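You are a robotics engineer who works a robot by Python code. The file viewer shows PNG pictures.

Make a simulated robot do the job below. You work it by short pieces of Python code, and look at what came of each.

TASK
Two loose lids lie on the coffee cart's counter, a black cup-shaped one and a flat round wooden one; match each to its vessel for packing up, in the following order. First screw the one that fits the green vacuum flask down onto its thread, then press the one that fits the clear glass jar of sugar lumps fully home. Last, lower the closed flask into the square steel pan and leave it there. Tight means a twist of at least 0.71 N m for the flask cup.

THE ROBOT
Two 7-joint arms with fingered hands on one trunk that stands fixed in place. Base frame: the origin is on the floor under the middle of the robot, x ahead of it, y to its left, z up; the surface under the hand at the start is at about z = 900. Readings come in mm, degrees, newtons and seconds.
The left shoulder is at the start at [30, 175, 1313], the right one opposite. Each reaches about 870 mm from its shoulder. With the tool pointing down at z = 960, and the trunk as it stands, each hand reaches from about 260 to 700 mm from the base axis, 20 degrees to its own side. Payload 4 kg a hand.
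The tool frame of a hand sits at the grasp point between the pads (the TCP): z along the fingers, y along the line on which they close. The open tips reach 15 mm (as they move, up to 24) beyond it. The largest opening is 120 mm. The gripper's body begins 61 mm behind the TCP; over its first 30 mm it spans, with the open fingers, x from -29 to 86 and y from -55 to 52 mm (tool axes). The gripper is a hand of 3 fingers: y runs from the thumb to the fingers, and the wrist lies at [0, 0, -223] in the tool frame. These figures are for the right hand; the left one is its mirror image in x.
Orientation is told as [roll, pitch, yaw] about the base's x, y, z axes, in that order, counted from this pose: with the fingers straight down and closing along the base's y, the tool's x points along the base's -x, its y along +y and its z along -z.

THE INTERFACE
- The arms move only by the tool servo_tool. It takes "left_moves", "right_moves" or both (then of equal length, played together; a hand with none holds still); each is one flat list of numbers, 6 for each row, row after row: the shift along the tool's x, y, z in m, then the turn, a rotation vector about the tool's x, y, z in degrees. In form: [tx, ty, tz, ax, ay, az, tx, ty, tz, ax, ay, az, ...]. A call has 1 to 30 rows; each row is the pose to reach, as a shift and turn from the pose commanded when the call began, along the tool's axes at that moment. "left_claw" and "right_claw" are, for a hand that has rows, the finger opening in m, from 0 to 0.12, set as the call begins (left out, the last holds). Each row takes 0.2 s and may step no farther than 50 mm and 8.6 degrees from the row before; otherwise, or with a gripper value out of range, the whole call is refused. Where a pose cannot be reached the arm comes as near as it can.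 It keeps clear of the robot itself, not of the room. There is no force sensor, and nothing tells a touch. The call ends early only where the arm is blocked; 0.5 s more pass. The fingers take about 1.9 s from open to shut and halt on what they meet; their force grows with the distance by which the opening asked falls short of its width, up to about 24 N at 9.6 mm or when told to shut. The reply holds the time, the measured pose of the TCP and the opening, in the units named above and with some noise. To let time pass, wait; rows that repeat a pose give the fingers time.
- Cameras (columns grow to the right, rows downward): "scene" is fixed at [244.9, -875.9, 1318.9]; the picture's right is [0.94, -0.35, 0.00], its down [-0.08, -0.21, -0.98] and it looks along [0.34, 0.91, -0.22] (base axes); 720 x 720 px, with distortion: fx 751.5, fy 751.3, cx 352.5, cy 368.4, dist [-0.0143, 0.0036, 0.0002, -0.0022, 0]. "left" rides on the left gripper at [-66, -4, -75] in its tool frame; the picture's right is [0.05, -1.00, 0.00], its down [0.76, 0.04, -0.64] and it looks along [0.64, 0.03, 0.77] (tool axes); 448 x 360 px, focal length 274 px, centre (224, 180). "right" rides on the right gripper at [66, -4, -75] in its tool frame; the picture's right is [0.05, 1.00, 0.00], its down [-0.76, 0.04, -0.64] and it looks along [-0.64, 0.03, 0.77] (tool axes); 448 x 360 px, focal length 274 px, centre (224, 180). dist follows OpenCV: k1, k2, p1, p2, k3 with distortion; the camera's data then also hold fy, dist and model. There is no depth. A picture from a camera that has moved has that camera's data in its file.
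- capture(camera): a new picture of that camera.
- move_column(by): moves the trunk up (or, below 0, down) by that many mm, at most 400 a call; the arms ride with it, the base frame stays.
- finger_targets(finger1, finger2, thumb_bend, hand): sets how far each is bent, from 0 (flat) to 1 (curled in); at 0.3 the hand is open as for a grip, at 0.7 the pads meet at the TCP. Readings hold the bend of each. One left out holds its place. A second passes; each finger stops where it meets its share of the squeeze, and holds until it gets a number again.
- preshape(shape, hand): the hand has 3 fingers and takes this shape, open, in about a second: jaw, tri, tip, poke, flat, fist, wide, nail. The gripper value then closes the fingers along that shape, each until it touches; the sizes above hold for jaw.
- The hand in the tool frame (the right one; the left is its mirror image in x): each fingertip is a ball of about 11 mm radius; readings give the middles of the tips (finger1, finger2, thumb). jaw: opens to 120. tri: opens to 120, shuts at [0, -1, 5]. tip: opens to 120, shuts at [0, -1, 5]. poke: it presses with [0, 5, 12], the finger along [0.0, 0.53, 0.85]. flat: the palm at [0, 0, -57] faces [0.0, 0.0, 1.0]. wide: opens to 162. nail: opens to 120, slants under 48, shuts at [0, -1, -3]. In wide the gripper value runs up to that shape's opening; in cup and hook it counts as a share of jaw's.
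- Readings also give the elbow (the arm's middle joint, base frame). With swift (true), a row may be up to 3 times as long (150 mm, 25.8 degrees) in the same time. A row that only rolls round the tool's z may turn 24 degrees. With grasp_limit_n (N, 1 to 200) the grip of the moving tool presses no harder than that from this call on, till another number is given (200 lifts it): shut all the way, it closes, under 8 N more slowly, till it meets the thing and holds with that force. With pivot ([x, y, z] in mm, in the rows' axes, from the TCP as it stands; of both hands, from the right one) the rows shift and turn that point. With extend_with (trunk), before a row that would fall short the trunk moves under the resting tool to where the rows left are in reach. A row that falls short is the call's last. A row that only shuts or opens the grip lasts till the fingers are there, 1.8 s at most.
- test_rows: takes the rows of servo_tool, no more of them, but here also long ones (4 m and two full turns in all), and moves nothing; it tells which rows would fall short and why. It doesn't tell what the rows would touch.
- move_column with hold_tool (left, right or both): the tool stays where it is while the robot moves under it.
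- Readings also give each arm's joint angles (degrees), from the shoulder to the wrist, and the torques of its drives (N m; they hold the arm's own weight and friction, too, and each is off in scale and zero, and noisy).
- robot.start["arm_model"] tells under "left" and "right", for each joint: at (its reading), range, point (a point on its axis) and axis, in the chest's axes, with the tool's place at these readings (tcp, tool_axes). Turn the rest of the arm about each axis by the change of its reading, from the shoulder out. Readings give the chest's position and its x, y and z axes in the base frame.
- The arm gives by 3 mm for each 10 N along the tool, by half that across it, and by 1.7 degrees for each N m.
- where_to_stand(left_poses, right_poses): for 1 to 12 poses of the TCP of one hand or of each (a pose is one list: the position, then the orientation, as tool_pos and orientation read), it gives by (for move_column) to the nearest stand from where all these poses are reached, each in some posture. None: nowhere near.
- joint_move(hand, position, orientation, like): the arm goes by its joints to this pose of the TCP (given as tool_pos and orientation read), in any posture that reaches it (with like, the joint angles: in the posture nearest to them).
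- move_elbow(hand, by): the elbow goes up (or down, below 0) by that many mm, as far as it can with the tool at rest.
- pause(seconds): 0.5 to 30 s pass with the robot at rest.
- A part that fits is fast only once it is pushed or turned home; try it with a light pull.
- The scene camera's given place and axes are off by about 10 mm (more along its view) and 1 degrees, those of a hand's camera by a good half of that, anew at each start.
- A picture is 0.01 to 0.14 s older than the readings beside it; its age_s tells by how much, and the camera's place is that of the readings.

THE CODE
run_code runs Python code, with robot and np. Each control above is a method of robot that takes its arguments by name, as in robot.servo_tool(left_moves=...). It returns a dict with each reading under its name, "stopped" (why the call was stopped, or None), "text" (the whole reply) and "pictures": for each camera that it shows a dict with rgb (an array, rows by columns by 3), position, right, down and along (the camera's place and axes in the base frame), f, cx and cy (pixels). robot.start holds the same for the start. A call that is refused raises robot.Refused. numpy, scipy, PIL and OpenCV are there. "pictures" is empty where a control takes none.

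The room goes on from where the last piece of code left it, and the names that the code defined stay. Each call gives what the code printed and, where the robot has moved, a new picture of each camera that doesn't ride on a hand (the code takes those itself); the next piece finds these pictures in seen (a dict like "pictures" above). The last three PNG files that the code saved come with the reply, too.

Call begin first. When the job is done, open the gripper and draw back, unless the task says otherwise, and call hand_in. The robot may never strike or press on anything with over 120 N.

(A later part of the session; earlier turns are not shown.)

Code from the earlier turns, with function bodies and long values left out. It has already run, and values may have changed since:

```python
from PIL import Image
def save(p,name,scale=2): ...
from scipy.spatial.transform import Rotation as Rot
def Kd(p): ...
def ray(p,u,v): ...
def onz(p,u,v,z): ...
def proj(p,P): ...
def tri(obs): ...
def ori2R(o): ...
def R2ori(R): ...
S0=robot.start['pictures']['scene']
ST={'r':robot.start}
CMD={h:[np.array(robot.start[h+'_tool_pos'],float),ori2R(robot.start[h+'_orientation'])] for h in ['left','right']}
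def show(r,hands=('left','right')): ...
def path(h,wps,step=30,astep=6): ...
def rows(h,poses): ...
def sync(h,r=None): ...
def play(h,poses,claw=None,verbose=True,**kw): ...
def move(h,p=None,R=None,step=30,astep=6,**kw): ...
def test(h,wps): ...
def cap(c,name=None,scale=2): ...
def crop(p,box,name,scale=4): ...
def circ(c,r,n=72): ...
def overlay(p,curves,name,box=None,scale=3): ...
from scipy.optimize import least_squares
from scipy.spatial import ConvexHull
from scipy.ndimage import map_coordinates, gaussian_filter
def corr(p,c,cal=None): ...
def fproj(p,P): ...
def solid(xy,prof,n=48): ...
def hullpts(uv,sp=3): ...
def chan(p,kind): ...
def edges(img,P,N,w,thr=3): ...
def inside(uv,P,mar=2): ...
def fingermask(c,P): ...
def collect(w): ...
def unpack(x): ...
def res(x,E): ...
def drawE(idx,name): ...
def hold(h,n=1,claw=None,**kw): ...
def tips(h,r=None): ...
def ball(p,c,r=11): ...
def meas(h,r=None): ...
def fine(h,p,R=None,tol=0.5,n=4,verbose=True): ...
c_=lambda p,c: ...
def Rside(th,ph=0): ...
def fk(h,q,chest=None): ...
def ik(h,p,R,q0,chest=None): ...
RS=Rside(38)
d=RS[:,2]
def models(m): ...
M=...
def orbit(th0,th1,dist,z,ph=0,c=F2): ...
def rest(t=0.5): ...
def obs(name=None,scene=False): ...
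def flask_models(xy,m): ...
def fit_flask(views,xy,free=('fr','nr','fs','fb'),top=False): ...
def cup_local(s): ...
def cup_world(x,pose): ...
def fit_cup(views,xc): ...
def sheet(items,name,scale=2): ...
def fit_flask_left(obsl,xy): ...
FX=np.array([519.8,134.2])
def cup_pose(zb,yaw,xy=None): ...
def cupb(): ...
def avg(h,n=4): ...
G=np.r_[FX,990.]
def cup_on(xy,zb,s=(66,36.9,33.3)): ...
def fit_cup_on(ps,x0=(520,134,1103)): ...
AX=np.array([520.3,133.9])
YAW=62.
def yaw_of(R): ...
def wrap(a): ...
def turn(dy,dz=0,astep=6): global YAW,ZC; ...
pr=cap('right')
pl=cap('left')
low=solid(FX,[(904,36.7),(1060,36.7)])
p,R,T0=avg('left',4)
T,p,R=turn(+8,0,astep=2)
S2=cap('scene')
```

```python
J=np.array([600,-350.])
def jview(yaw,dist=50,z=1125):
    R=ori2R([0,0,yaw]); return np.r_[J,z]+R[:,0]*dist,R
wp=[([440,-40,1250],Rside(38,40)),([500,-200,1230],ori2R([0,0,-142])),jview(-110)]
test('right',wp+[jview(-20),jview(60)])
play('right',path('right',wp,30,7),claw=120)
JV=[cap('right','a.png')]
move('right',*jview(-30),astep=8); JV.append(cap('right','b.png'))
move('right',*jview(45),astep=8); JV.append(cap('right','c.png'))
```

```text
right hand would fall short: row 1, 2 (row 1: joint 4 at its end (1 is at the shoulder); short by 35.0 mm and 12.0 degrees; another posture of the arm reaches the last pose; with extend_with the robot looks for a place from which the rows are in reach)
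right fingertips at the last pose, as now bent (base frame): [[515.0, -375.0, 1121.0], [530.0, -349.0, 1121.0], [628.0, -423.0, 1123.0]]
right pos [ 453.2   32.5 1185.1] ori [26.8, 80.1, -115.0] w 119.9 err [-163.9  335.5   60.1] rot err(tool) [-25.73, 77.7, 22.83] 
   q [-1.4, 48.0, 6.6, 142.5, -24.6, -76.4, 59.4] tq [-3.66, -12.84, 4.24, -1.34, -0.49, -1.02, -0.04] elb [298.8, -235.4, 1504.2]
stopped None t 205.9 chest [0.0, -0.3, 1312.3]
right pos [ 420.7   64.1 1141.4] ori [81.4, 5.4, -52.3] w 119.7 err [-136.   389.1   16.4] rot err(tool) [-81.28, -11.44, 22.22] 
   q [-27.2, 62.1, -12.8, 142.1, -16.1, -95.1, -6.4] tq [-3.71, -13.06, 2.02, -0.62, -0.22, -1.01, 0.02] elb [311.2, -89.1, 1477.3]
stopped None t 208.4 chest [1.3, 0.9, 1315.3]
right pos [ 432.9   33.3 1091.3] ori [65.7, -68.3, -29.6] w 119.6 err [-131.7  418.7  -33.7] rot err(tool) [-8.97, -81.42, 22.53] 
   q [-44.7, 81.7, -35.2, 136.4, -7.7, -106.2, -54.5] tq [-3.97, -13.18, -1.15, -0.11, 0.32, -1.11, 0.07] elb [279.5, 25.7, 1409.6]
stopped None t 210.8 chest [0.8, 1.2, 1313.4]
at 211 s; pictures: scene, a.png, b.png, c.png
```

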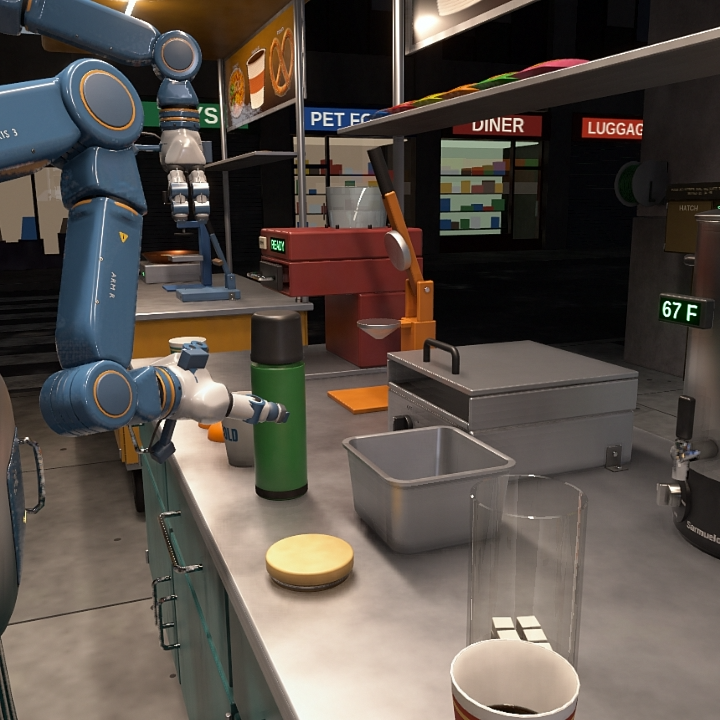

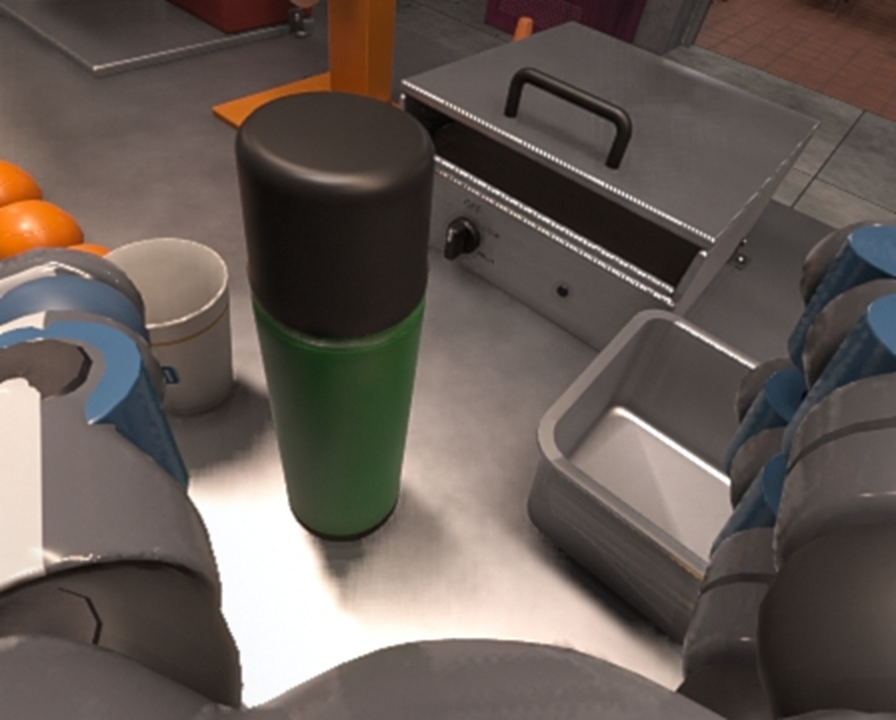

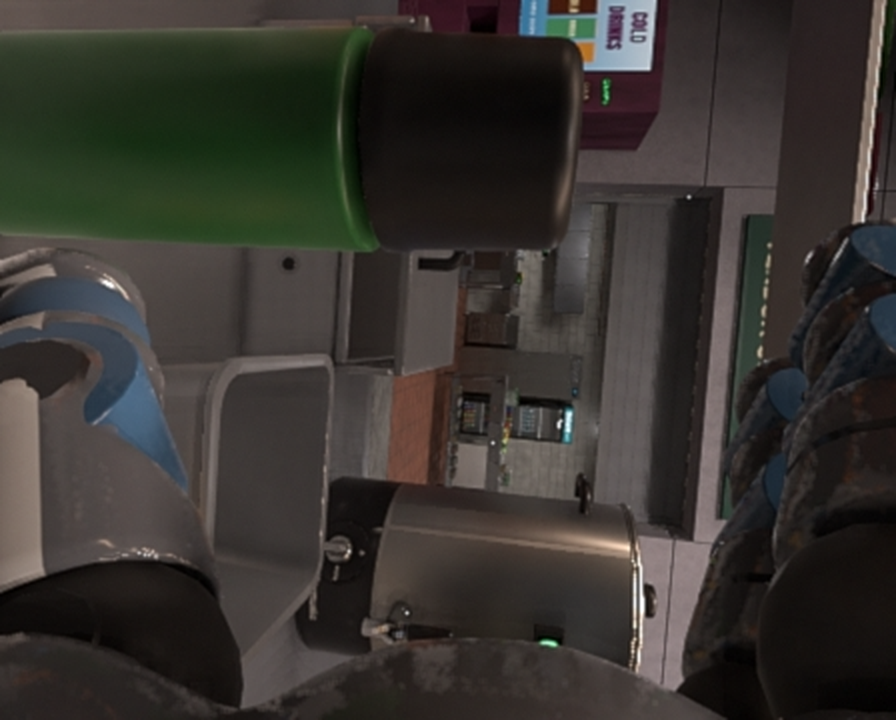

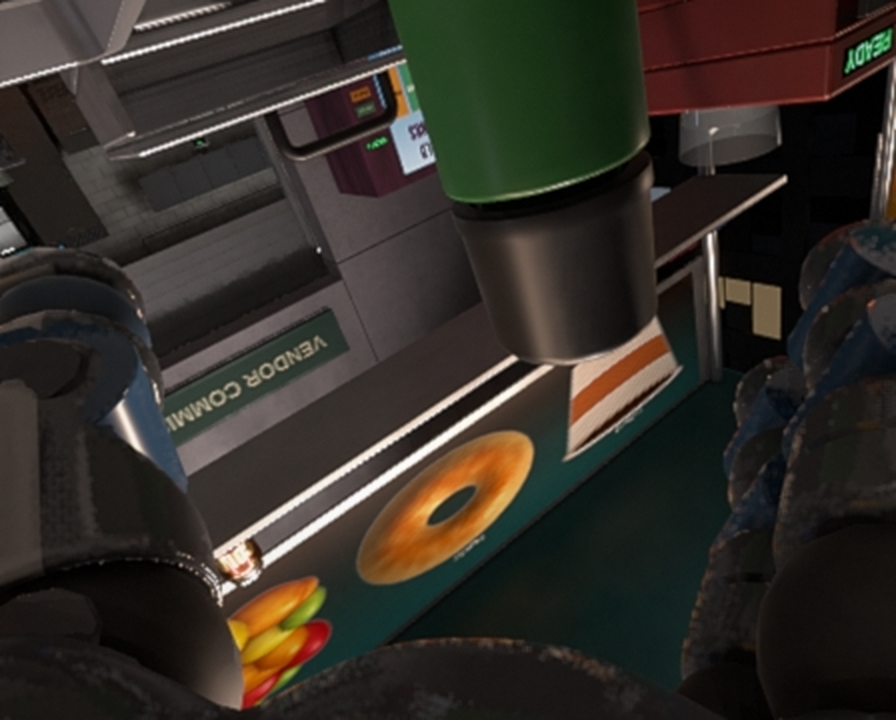

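```python
S3=cap('scene')
a=np.hstack([S2['rgb'][290:620,170:420],S3['rgb'][290:620,170:420],np.clip(np.abs(S2['rgb'].astype(int)-S3['rgb'])*4,0,255).astype(np.uint8)[290:620,170:420]])
Image.fromarray(a).resize((1500,660),Image.BICUBIC).save('a.png')
def play(h,poses,claw=None,verbose=True,maxerr=8,**kw):
    for i in range(0,len(poses),20):
        ch=poses[i:i+20]
        a={h+'_moves':rows(h,ch)}
        if np.abs(a[h+'_moves']).max()>1e-9:
            t=robot.test_rows(**a)['text']
            if 'every row is in reach' not in t: raise RuntimeError(t)
        if claw is not None and i==0: a[h+'_claw']=claw/1000
        r=robot.servo_tool(**a,**kw); ST['r']=r
        CMD[h]=[ch[-1][0].copy(),ch[-1][1].copy()]
        p,R=meas(h)
        if r['stopped'] or np.linalg.norm(p-CMD[h][0])>maxerr or Rot.from_matrix(R.T@CMD[h][1]).magnitude()>np.radians(4):
            show(r,(h,)); print(r['text']); sync(h,r); raise RuntimeError('short or stopped')
    if verbose: show(r,(h,))
    return r
r=rest(); sync('right'); print(np.round(CMD['right'][1],2).tolist())
q=np.array(r['right_joint angles']); print(fk('right',q)[2])
wp=[([480,-70,1100],CMD['right'][1]),([490,-130,1160],ori2R([0,0,10]))]
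test('right',wp)
for p,R in path('right',wp,40,15):
    q,e=ik('right',p,R,q); print(p,q,round(e,1),fk('right',q)[2][5])
```

```text
[[-0.33, -0.53, 0.78], [0.19, 0.77, 0.61], [-0.93, 0.34, -0.15]]
[[  30.3 -119.  1163.4]
 [  30.3 -173.8 1313.7]
 [ 100.5 -113.5 1351.2]
 [ 281.8   26.3 1407. ]
 [ 295.1   -4.3 1307.8]
 [ 259.   -99.6 1125.4]
 [ 313.6  -57.1 1114.7]]
every row is in reach
right fingertips at the last pose, as now bent (base frame): [[464.0, -63.0, 1155.0], [494.0, -58.0, 1155.0], [505.0, -201.0, 1156.0]]
[ 448.5   -1.1 1094.1] [ -41.    82.   -41.   135.6  -13.4 -108.3  -52.1] 0.0 [ 274.6 -135.9 1128.1]
[ 464.2  -35.6 1097. ] [ -37.3   82.2  -46.4  133.9  -18.7 -109.8  -49.9] 0.0 [ 290.3 -170.3 1131.1]
[ 480.  -70. 1100.] [ -33.4   82.3  -51.5  131.2  -23.5 -111.   -47.6] 0.0 [ 306.1 -204.7 1134. ]
[ 481.7  -80.  1110. ] [-41.7  77.  -60.5 135.1 -31.9 -95.8 -39.8] 0.0 [ 317.1 -203.8 1194.5]
[ 483.3  -90.  1120. ] [-50.   73.6 -69.9 134.5 -44.4 -80.3 -28.4] 0.0 [ 337.8 -196.7 1250.3]
[ 485. -100. 1130.] [-56.3  73.  -78.  129.8 -61.2 -68.5 -12.4] 0.0 [ 367.2 -184.4 1298.9]
[ 486.7 -110.  1140. ] [-59.4  75.9 -84.8 121.9 -80.3 -65.4   7. ] 0.0 [ 403.7 -168.2 1338.2]
[ 488.3 -120.  1150. ] [-59.   80.8 -90.1 111.8 -97.  -70.3  24.1] 0.0 [ 445.3 -149.5 1366.4]
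[ 490. -130. 1160.] [ -55.8   85.   -93.7  100.  -110.   -78.8   36.6] 0.0 [ 489.9 -130.  1382.6]
at 211 s; pictures: scene, a.png
```

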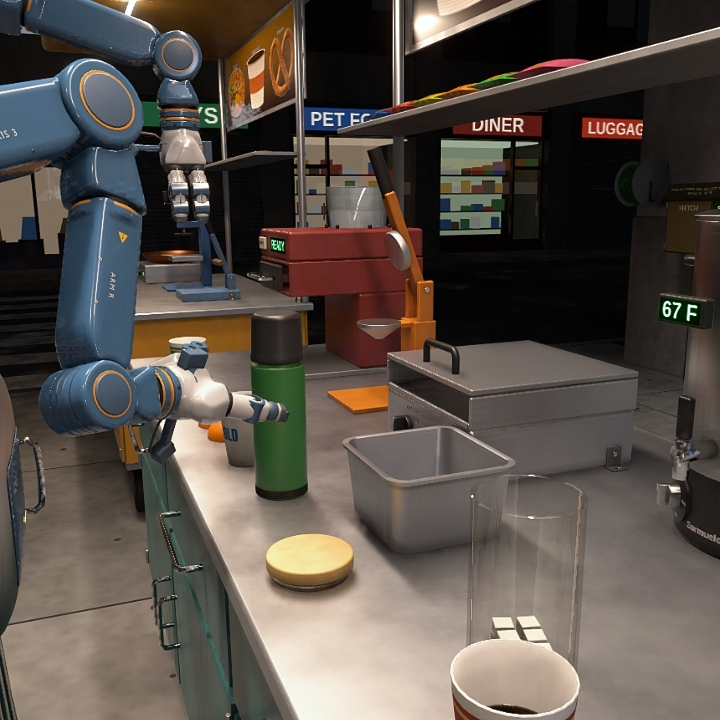

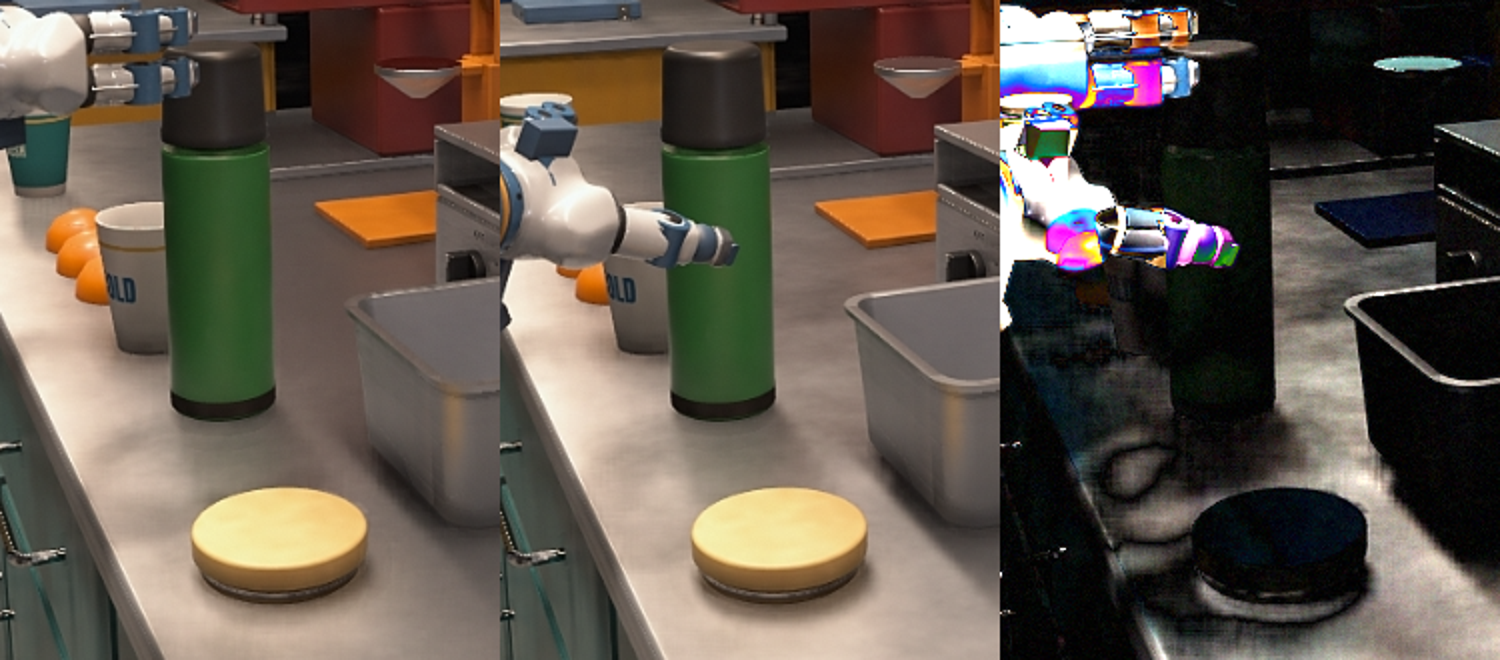

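```python
Rc=CMD['right'][1]
Rn=ori2R([0,-70,0]); print(np.round(Rn,2).tolist())
wp=[([470,-60,1130],Rc),([560,-150,1200],Rn)]
play('right',path('right',wp,25,6))
r=robot.move_elbow(hand='right',by=200); ST['r']=r; show(r,('right',))
```

```text
[[-0.34, 0.0, 0.94], [0.0, 1.0, 0.0], [-0.94, 0.0, -0.34]]
right pos [ 561.  -150.6 1200.5] ori [0.8, -69.9, -0.8] w 119.6 err [ 1.  -0.6  0.5] rot err(tool) [-0.05, 0.1, 0.27] 
   q [-56.0, 63.9, -65.5, 132.5, -5.9, -56.8, -50.8] tq [-4.32, -10.94, -3.79, -2.75, 0.69, -0.82, -0.02] elb [227.5, 1.5, 1514.2]
stopped None t 214.0 chest [-0.0, 0.8, 1311.1]
right pos [ 562.3 -152.  1199.6] ori [0.8, -70.0, -0.8] w 119.6 err [ 2.3 -2.  -0.4] rot err(tool) [-0.05, -0.0, 0.27] 
   q [-41.8, 47.3, -46.3, 132.6, 1.1, -56.5, -77.1] tq [-4.08, -11.51, -1.07, -3.63, 0.03, -0.92, 0.05] elb [243.7, -97.8, 1560.4]
stopped None t 215.1 chest [0.6, -1.5, 1313.6]
at 215 s; pictures: scene
```

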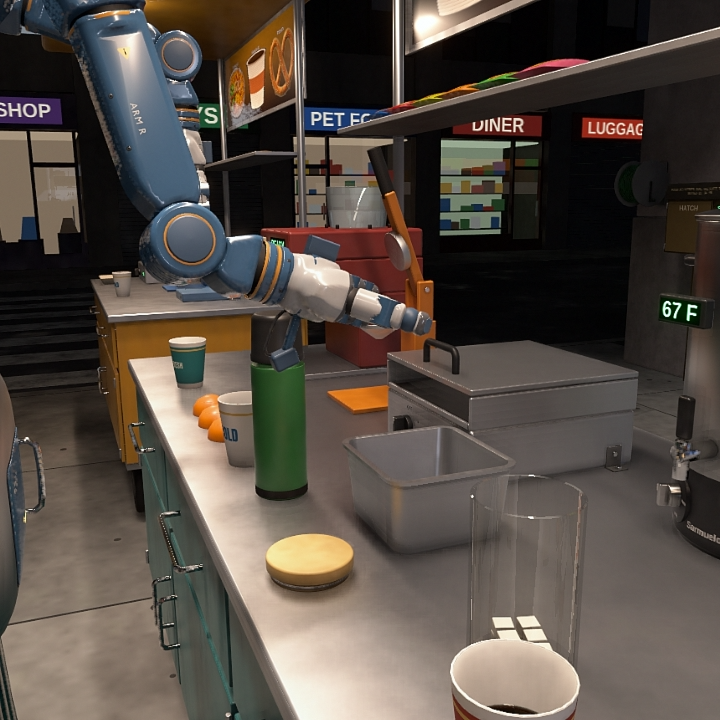

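```python
move('right',[530,-200,1200],ori2R([0,0,0]),astep=7)
move('right',*jview(45),astep=8); JV=[cap('right','a.png')]
move('right',*jview(-30),astep=8); JV.append(cap('right','b.png'))
move('right',*jview(-110),astep=8); JV.append(cap('right','c.png'))
```

```text
right pos [ 533.5 -201.1 1196.7] ori [0.2, 0.1, 0.3] w 119.6 err [ 3.5 -1.1 -3.3] rot err(tool) [-0.2, 0.1, -0.3] 
   q [-17.8, 38.3, -24.7, 87.1, -5.8, 56.8, -89.0] tq [-4.69, -14.06, 2.03, -5.81, -0.05, 0.17, -0.04] elb [255.7, -202.5, 1558.7]
stopped None t 217.5 chest [1.5, -0.1, 1313.3]
right pos [ 569.8 -385.3 1122. ] ori [0.4, 0.3, 45.2] w 119.6 err [ 5.2  0.1 -3. ] rot err(tool) [-0.4, 0.3, -0.2] 
   q [13.6, 49.7, -10.7, 63.9, -12.2, 60.7, -149.9] tq [-6.0, -19.07, 1.86, -5.53, -0.07, -0.06, 0.04] elb [294.5, -310.3, 1466.8]
stopped None t 219.3 chest [1.3, -0.1, 1313.3]
right pos [ 559.9 -324.5 1124.5] ori [0.0, 0.0, -30.1] w 119.6 err [ 3.2  0.5 -0.5] rot err(tool) [0.0, -0.0, 0.1] 
   q [-2.9, 48.6, -28.8, 75.1, 2.4, 54.3, -77.3] tq [-5.35, -16.69, 0.28, -5.5, -0.02, 0.16, -0.03] elb [299.0, -246.2, 1495.3]
stopped None t 221.6 chest [1.3, 0.2, 1313.8]
right pos [ 618.2 -303.1 1123.2] ori [-0.3, 0.0, -109.7] w 119.6 err [ 1.1 -0.1 -1.8] rot err(tool) [0.3, -0.0, -0.3] 
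   q [-7.5, 64.0, -45.3, 53.3, 22.2, 67.5, -2.6] tq [-5.98, -18.75, -1.2, -5.75, -0.16, 0.07, -0.11] elb [345.6, -202.4, 1432.3]
stopped None t 224.1 chest [1.2, 0.0, 1312.9]
at 224 s; pictures: scene, a.png, b.png, c.png
```

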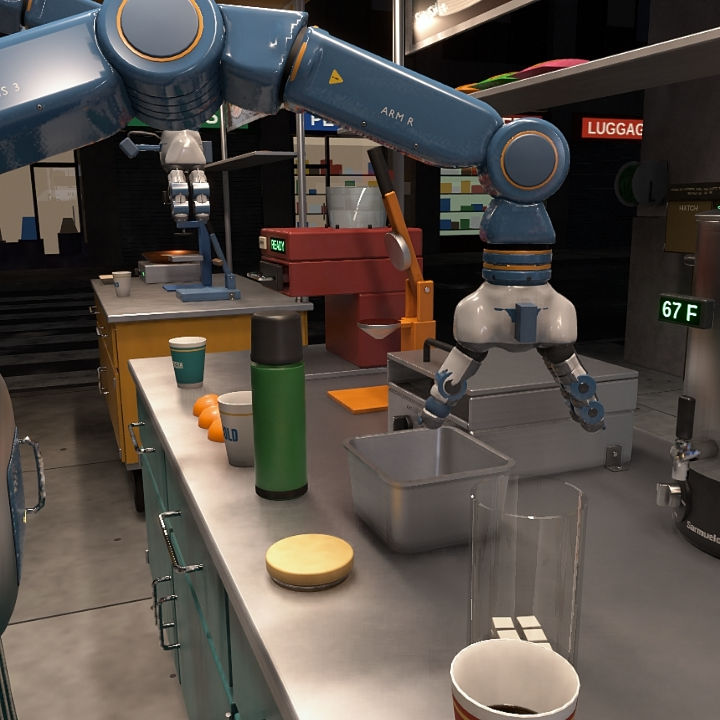

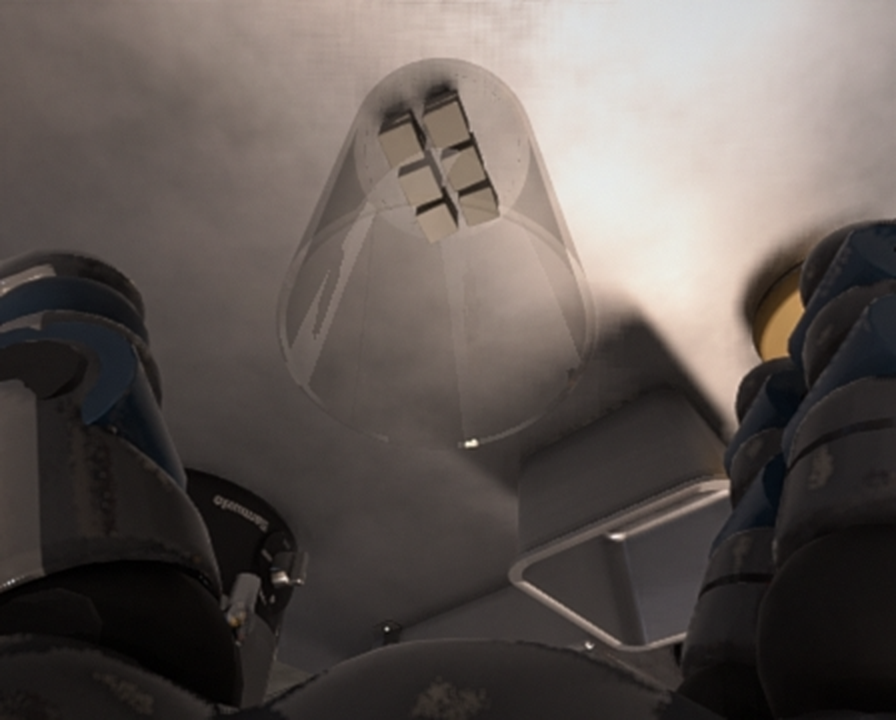

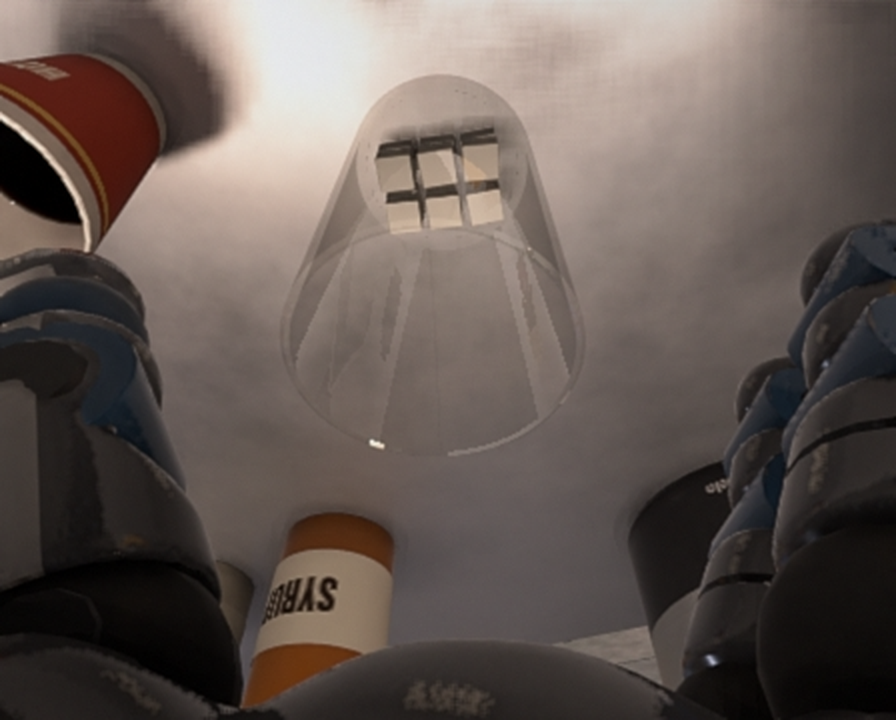

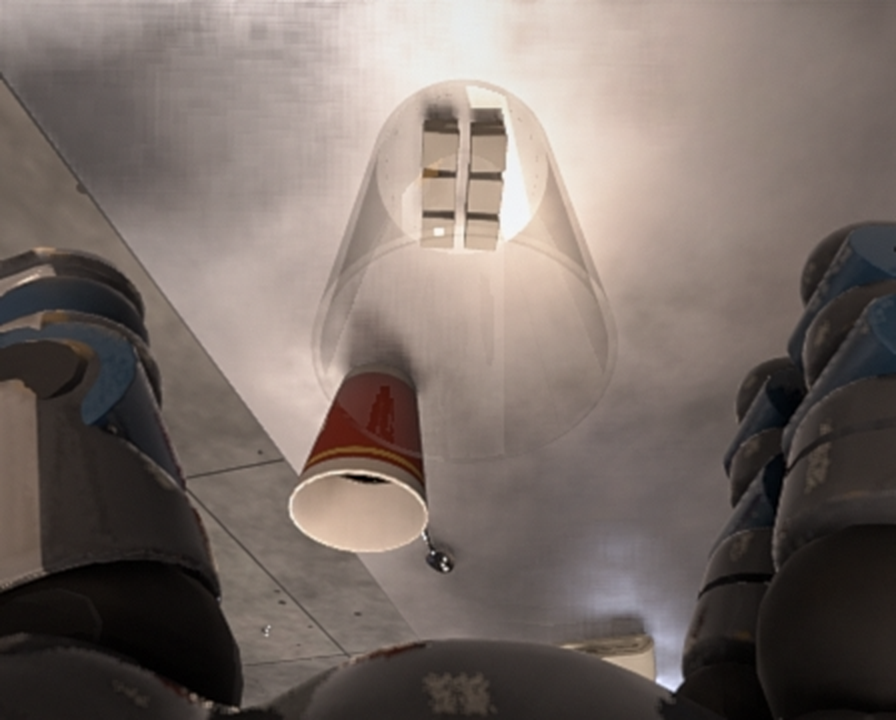

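```python
CMD['right'][0]=CMD['right'][0]+[3,-0.4,-1.8]
man=[(JV[0],'right',[(438,58),(277,320),(597,315),(440,449),(325,197),(555,192),(320,408),(560,405)]),
     (JV[1],'right',[(440,74),(281,335),(585,335),(430,456),(320,213),(553,210),(320,417),(545,421)]),
     (JV[2],'right',[(462,79),(312,335),(617,340),(462,460),(348,212),(581,215),(580,422)])]
def jar(x): return solid(x[:2],[(x[4],x[2]-1.5),(x[4]+2,x[2]),(x[3],x[2])],96)
def sd(uv,P):
    e=ConvexHull(uv).equations; return (P@e[:,:2].T+e[:,2]).max(1)
f=lambda x:np.concatenate([sd(fproj(corr(p,c),jar(x)),np.array(P)/2-.5) for p,c,P in man])
s=least_squares(f,[600,-350,48,1062,902]); xj=s.x; print(xj,np.abs(s.fun).max())
def absedges(img,P,N,w):
    s=np.arange(-w,w+.01,.25); T=np.stack([-N[:,1],N[:,0]],1); v=0
    for t in (-1.5,0,1.5):
        X=(P+T*t)[:,None]+N[:,None]*s[None,:,None]; v=v+map_coordinates(img,[X[...,1],X[...,0]],order=1,mode='nearest')/3
    g=np.abs(v[:,4:]-v[:,:-4]); ss=s[2:-2]; i=g.argmax(1); ok=(g.max(1)>2.5)&(i>0)&(i<len(ss)-1)
    return (P+N*ss[i][:,None])[ok],N[ok]
for views in ([(p,'right') for p in JV],):
  x=xj.copy()
  for w in (2.5,2):
    E=[]
    for p,c in views:
        q=corr(p,c);P,N=hullpts(fproj(q,jar(x)),2); E.append((q,)+absedges(gaussian_filter(p['rgb'].mean(2),.5),P,N,w))
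    s=least_squares(lambda x:np.concatenate([(Q*N).sum(1)-(N@fproj(q,jar(x)).T).max(1) for q,Q,N in E]),x,loss='soft_l1',f_scale=.4);x=s.x
    print(np.round(x,2).tolist(),np.median(np.abs(s.fun)))
xj=x
sheet([(p,'right',[jar(xj),circ([xj[0],xj[1],xj[3]],xj[2]-3)]) for p in JV],'a.png')
overlay(corr(S0,'scene'),[circ([xj[0],xj[1],xj[3]],xj[2]),circ([xj[0],xj[1],xj[4]],xj[2])],'b.png',box=(440,450,620,700),scale=4)
crop(S0,(255,520,365,600),'c.png',10)
```

```text
[ 605.2 -355.8   50.5 1063.9  903.5] 2.1706841486063695
[605.12, -356.1, 50.4, 1063.96, 903.96] 0.4532701440649056
[605.06, -356.06, 50.35, 1064.04, 903.86] 0.41380424298946394
at 224 s; pictures: a.png, b.png, c.png
```

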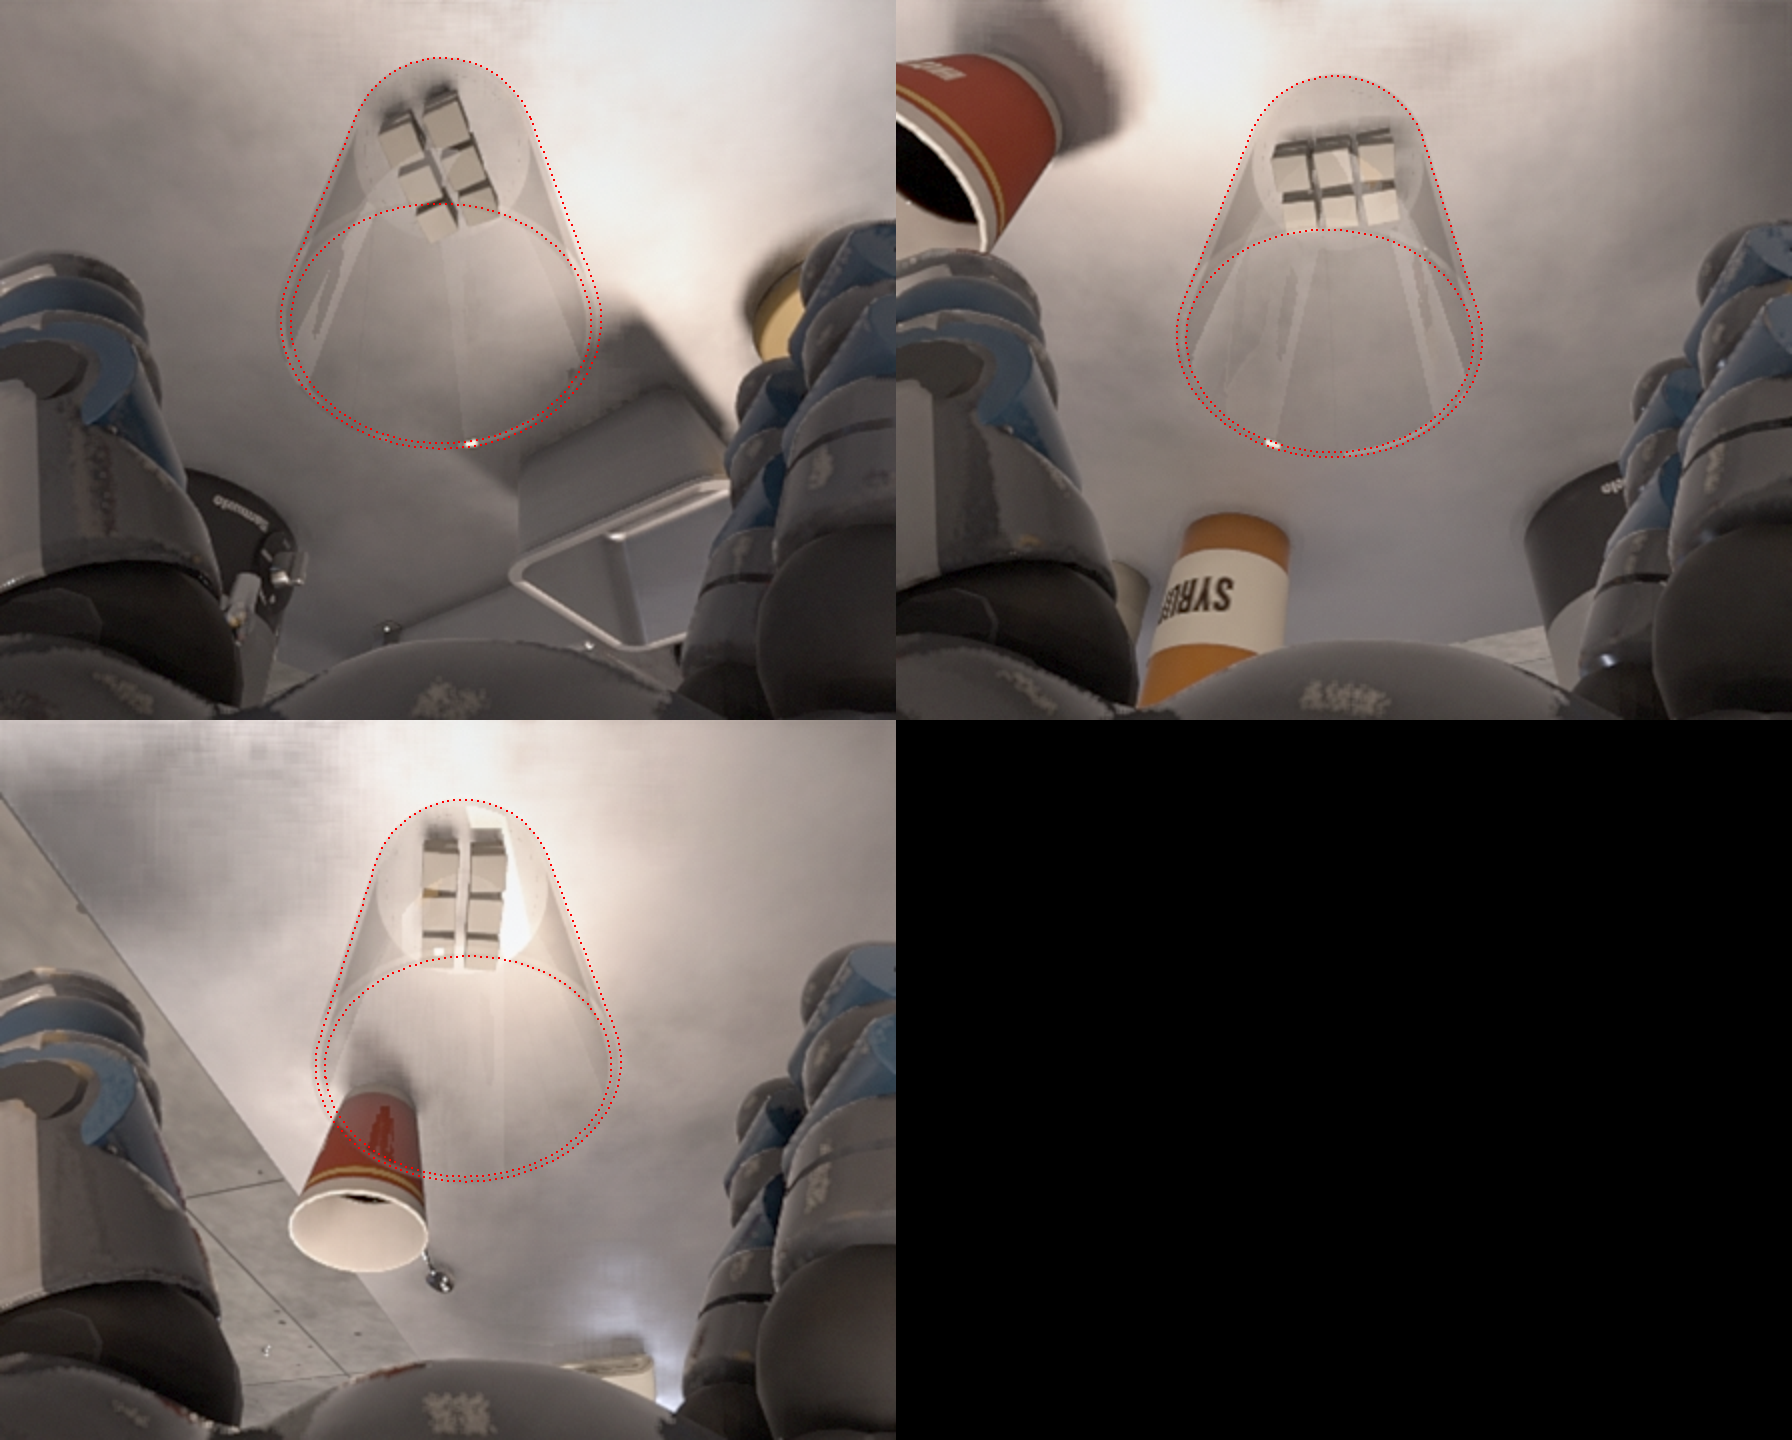

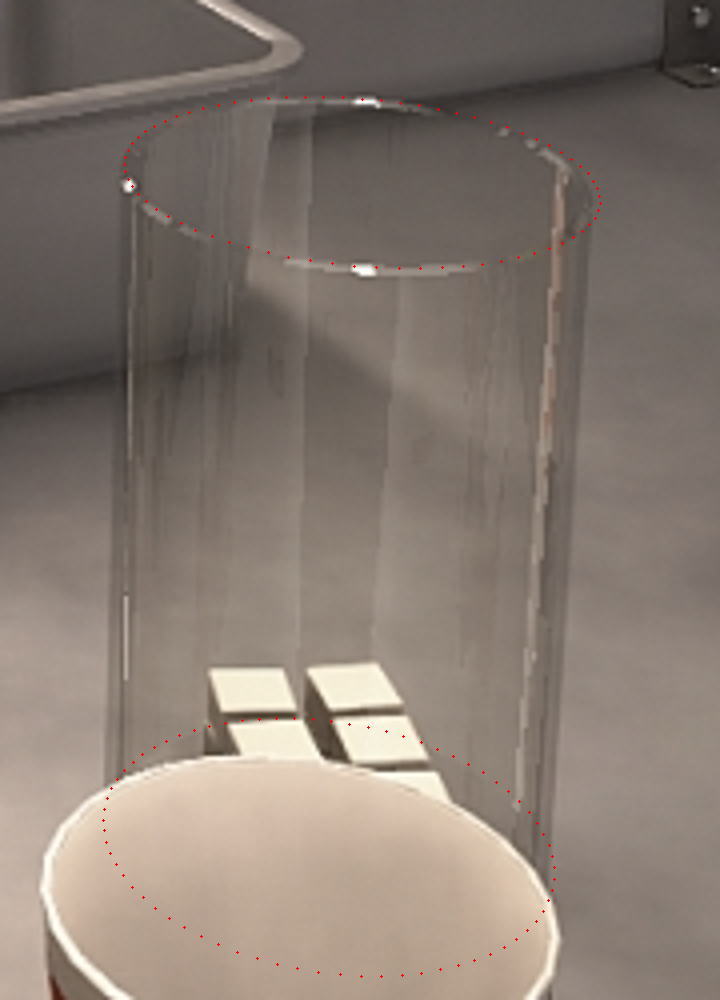

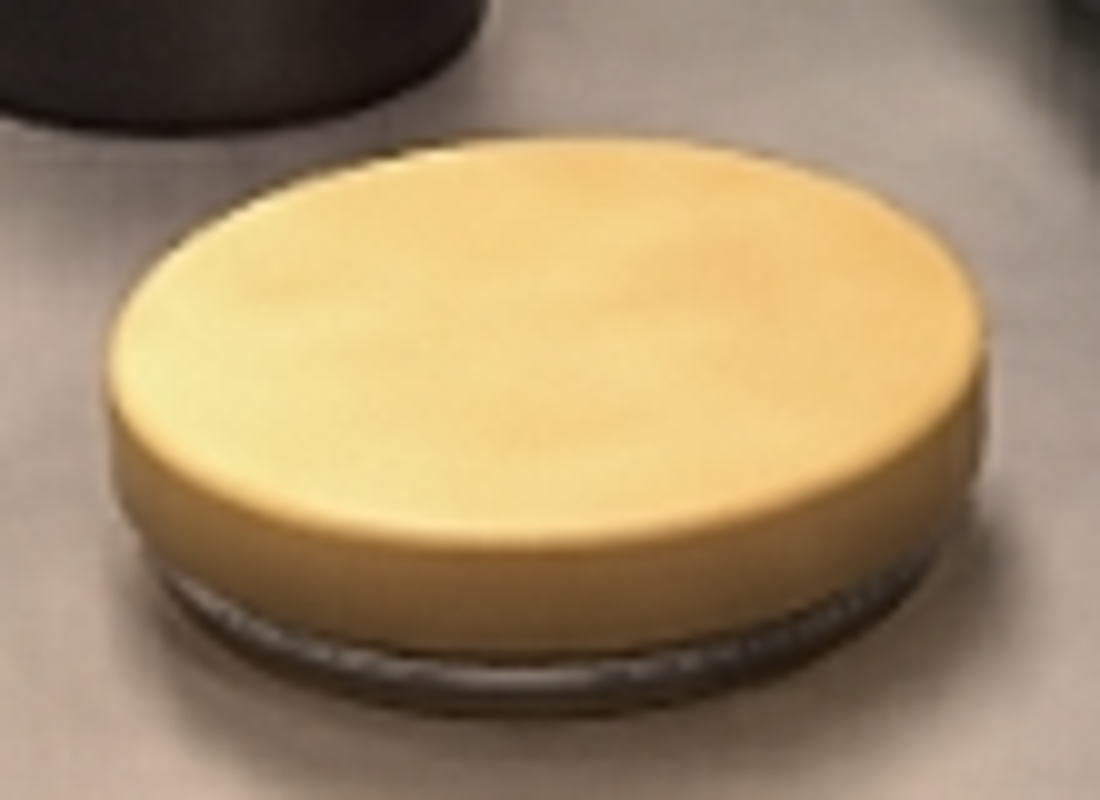

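```python
LID=np.array([479.6,-116.2])
move('right',[520,-200,1150],ori2R([0,0,0]),astep=8,verbose=False)
move('right',np.r_[LID,1100],None,verbose=False)
move('right',np.r_[LID,985],None,step=20)
def lid_local(r=49.3,h=17): return solid((0,0),[(-h,r-1),(-h+1,r),(-2,r),(0,r-2)],72)
def fit_lid(ps,x0,mask=True):
    x=np.array(x0,float)
    for w in [6,3,3]:
        E=[]
        for p in ps:
            q=corr(p,'right'); P,N=hullpts(fproj(q,lid_local(x[3])+x[:3])); k=~fingermask('right',P)
            Q,N=edges(chan(p,'lid'),P[k],N[k],w);E.append((q,Q,N))
        s=least_squares(lambda x:np.concatenate([(Q*N).sum(1)-(N@fproj(q,lid_local(x[3])+x[:3]).T).max(1) for q,Q,N in E]+[[(x[2]-x0[2])*2]]),x,loss='soft_l1',f_scale=.5);x=s.x
    print('lid',np.round(x,2).tolist(),np.median(np.abs(s.fun)));return x
ps=[cap('right') for i in range(3)]
xl=fit_lid(ps,[*LID,927.6,49.3])
q=corr(ps[0],'right')
overlay(q,[lid_local(xl[3])+xl[:3]]+[ball(q,t) for t in tips('right')],'a.png',scale=2)
```

```text
right pos [ 478.7 -115.9  984.7] ori [0.2, 0.0, 0.2] w 119.6 err [-0.9  0.3 -0.3] rot err(tool) [-0.2, 0.0, -0.2] 
   q [-18.8, 59.7, -21.5, 100.8, -3.2, 24.0, -80.1] tq [-5.05, -16.03, 0.58, -3.8, -0.07, 0.03, 0.03] elb [321.4, -141.0, 1475.0]
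stopped None t 230.6 chest [1.1, 0.2, 1313.2]
lid [479.53, -116.48, 927.6, 49.76] 0.30614185586417975
at 231 s; pictures: scene, a.png
```

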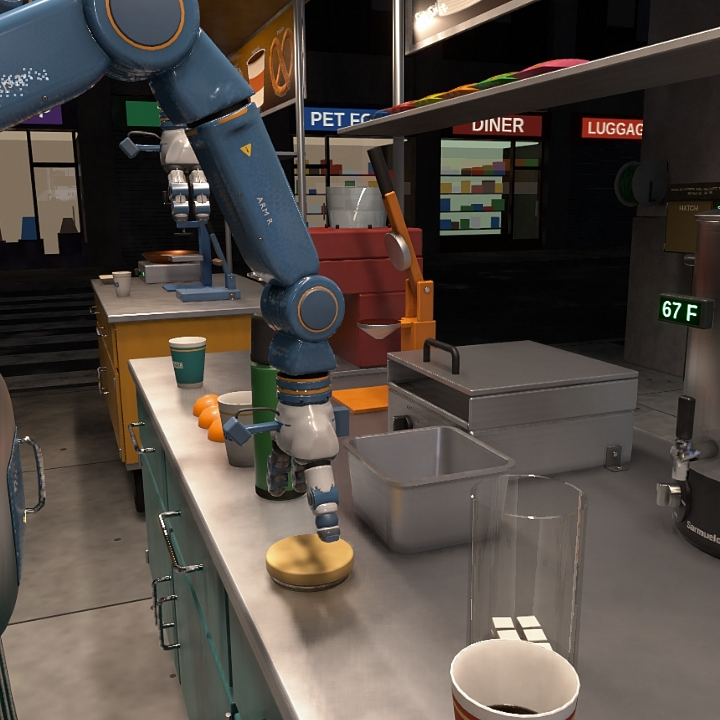

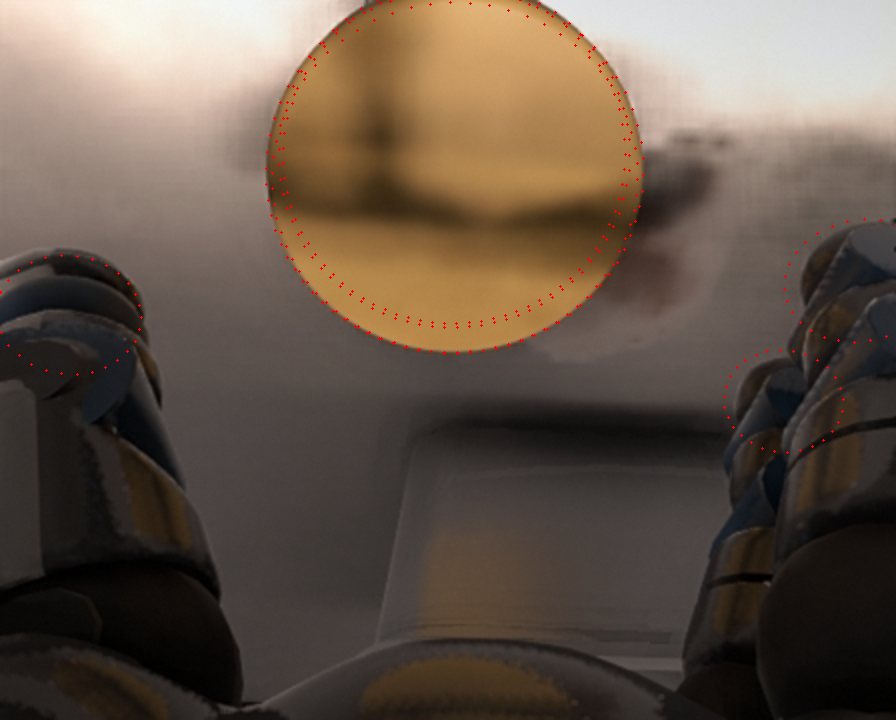

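```python
LID=np.array([479.5,-116.4])
move('right',np.r_[LID+[0,-0.3],940],None,step=15,verbose=False)
move('right',np.r_[LID+[0,-0.3],923.5],None,step=6)
for i in range(4):
    p,R=meas('right')
    if abs(p[0]-LID[0])<0.9 and abs(p[1]-LID[1])<1.3 and abs(p[2]-923.5)<1.3: break
    move('right',np.r_[LID+[0,-0.3],923.5+(0.3 if i%2==0 else 0)],None)
hold('right',6,claw=0,grasp_limit_n=5)
hold('right',4,claw=0,grasp_limit_n=200)
print(ST['r']['right_fingertips'])
GP=meas('right'); G1=cap('right','a.png')
move('right',np.r_[LID,965],None,step=8)
G2=cap('right','b.png')
```

```text
right pos [ 477.2 -114.   924.5] ori [0.3, 0.0, 0.2] w 119.6 err [-2.3  2.7  1. ] rot err(tool) [-0.3, 0.0, -0.2] 
   q [-15.2, 68.2, -20.0, 96.3, -3.6, 19.3, -79.7] tq [-5.19, -17.0, 1.08, -2.93, -0.1, -0.02, 0.02] elb [343.2, -139.6, 1423.8]
stopped None t 232.6 chest [1.5, 0.1, 1313.2]
right pos [ 477.8 -115.   924.9] ori [0.3, 0.0, 0.1] w 119.6 err [-1.7  1.7  1.1] rot err(tool) [-0.3, 0.0, -0.1] 
   q [-15.2, 68.1, -20.1, 96.4, -3.6, 19.3, -79.7] tq [-4.67, -16.79, 0.76, -3.35, -0.07, 0.11, -0.06] elb [344.0, -137.1, 1426.0]
stopped None t 232.9 chest [1.3, 0.0, 1313.2]
right pos [ 477.8 -115.   924.8] ori [0.3, 0.0, 0.1] w 119.6 err [-1.7  1.7  1.3] rot err(tool) [-0.3, 0.0, -0.1] 
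   q [-15.1, 68.1, -20.1, 96.4, -3.6, 19.3, -79.7] tq [-5.63, -16.33, 0.36, -2.08, -0.06, 0.0, -0.01] elb [344.0, -137.1, 1426.0]
stopped None t 233.2 chest [1.4, 0.1, 1313.2]
right pos [ 477.8 -115.   924.9] ori [0.3, 0.0, 0.1] w 119.6 err [-1.7  1.7  1.1] rot err(tool) [-0.3, 0.0, -0.1] 
   q [-15.2, 68.1, -20.1, 96.4, -3.6, 19.3, -79.7] tq [-4.99, -16.81, 1.35, -3.28, -0.06, 0.04, 0.01] elb [344.0, -137.1, 1426.0]
stopped None t 233.5 chest [1.3, 0.0, 1313.2]
right pos [ 477.8 -115.   924.9] ori [0.3, 0.0, 0.1] w 119.6 err [-1.7  1.7  1.4] rot err(tool) [-0.3, 0.0, -0.1] 
   q [-15.2, 68.1, -20.1, 96.4, -3.6, 19.3, -79.7] tq [-5.0, -16.57, 0.52, -3.07, -0.12, 0.04, 0.01] elb [344.0, -137.1, 1426.0]
stopped None t 233.8 chest [1.3, 0.0, 1313.2]
right pos [ 477.8 -115.   924.7] ori [0.3, 0.0, 0.1] w 92.8 err [-1.7  1.7  1.2] rot err(tool) [-0.3, 0.0, -0.1] 
   q [-15.1, 68.1, -20.1, 96.4, -3.6, 19.3, -79.7] tq [-5.38, -16.78, 0.63, -3.33, -0.04, 0.04, -0.02] elb [344.0, -137.1, 1426.0]
stopped None t 236.4 chest [1.4, 0.1, 1313.2]
right pos [ 477.8 -115.   924.7] ori [0.3, 0.0, 0.1] w 89.4 err [-1.7  1.7  1.2] rot err(tool) [-0.3, 0.0, -0.1] 
   q [-15.1, 68.1, -20.1, 96.3, -3.6, 19.3, -79.7] tq [-5.37, -17.05, 1.4, -3.62, -0.09, 0.09, -0.04] elb [344.0, -137.1, 1426.0]
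stopped None t 237.3 chest [1.4, 0.0, 1313.2]
[[15.1, 57.2, 5.3], [-16.5, 58.1, 5.3], [-0.5, -55.8, 3.1]]
right pos [ 477.5 -115.7  966.7] ori [0.3, 0.0, 0.1] w 89.1 err [-2.   0.7  1.7] rot err(tool) [-0.3, 0.0, -0.1] 
   q [-17.4, 62.1, -20.6, 99.8, -4.3, 22.2, -79.1] tq [-5.03, -15.92, 0.49, -3.21, 0.0, 0.08, -0.01] elb [330.8, -144.6, 1458.6]
stopped None t 239.1 chest [1.4, 0.0, 1313.2]
at 239 s; pictures: scene, a.png, b.png
```

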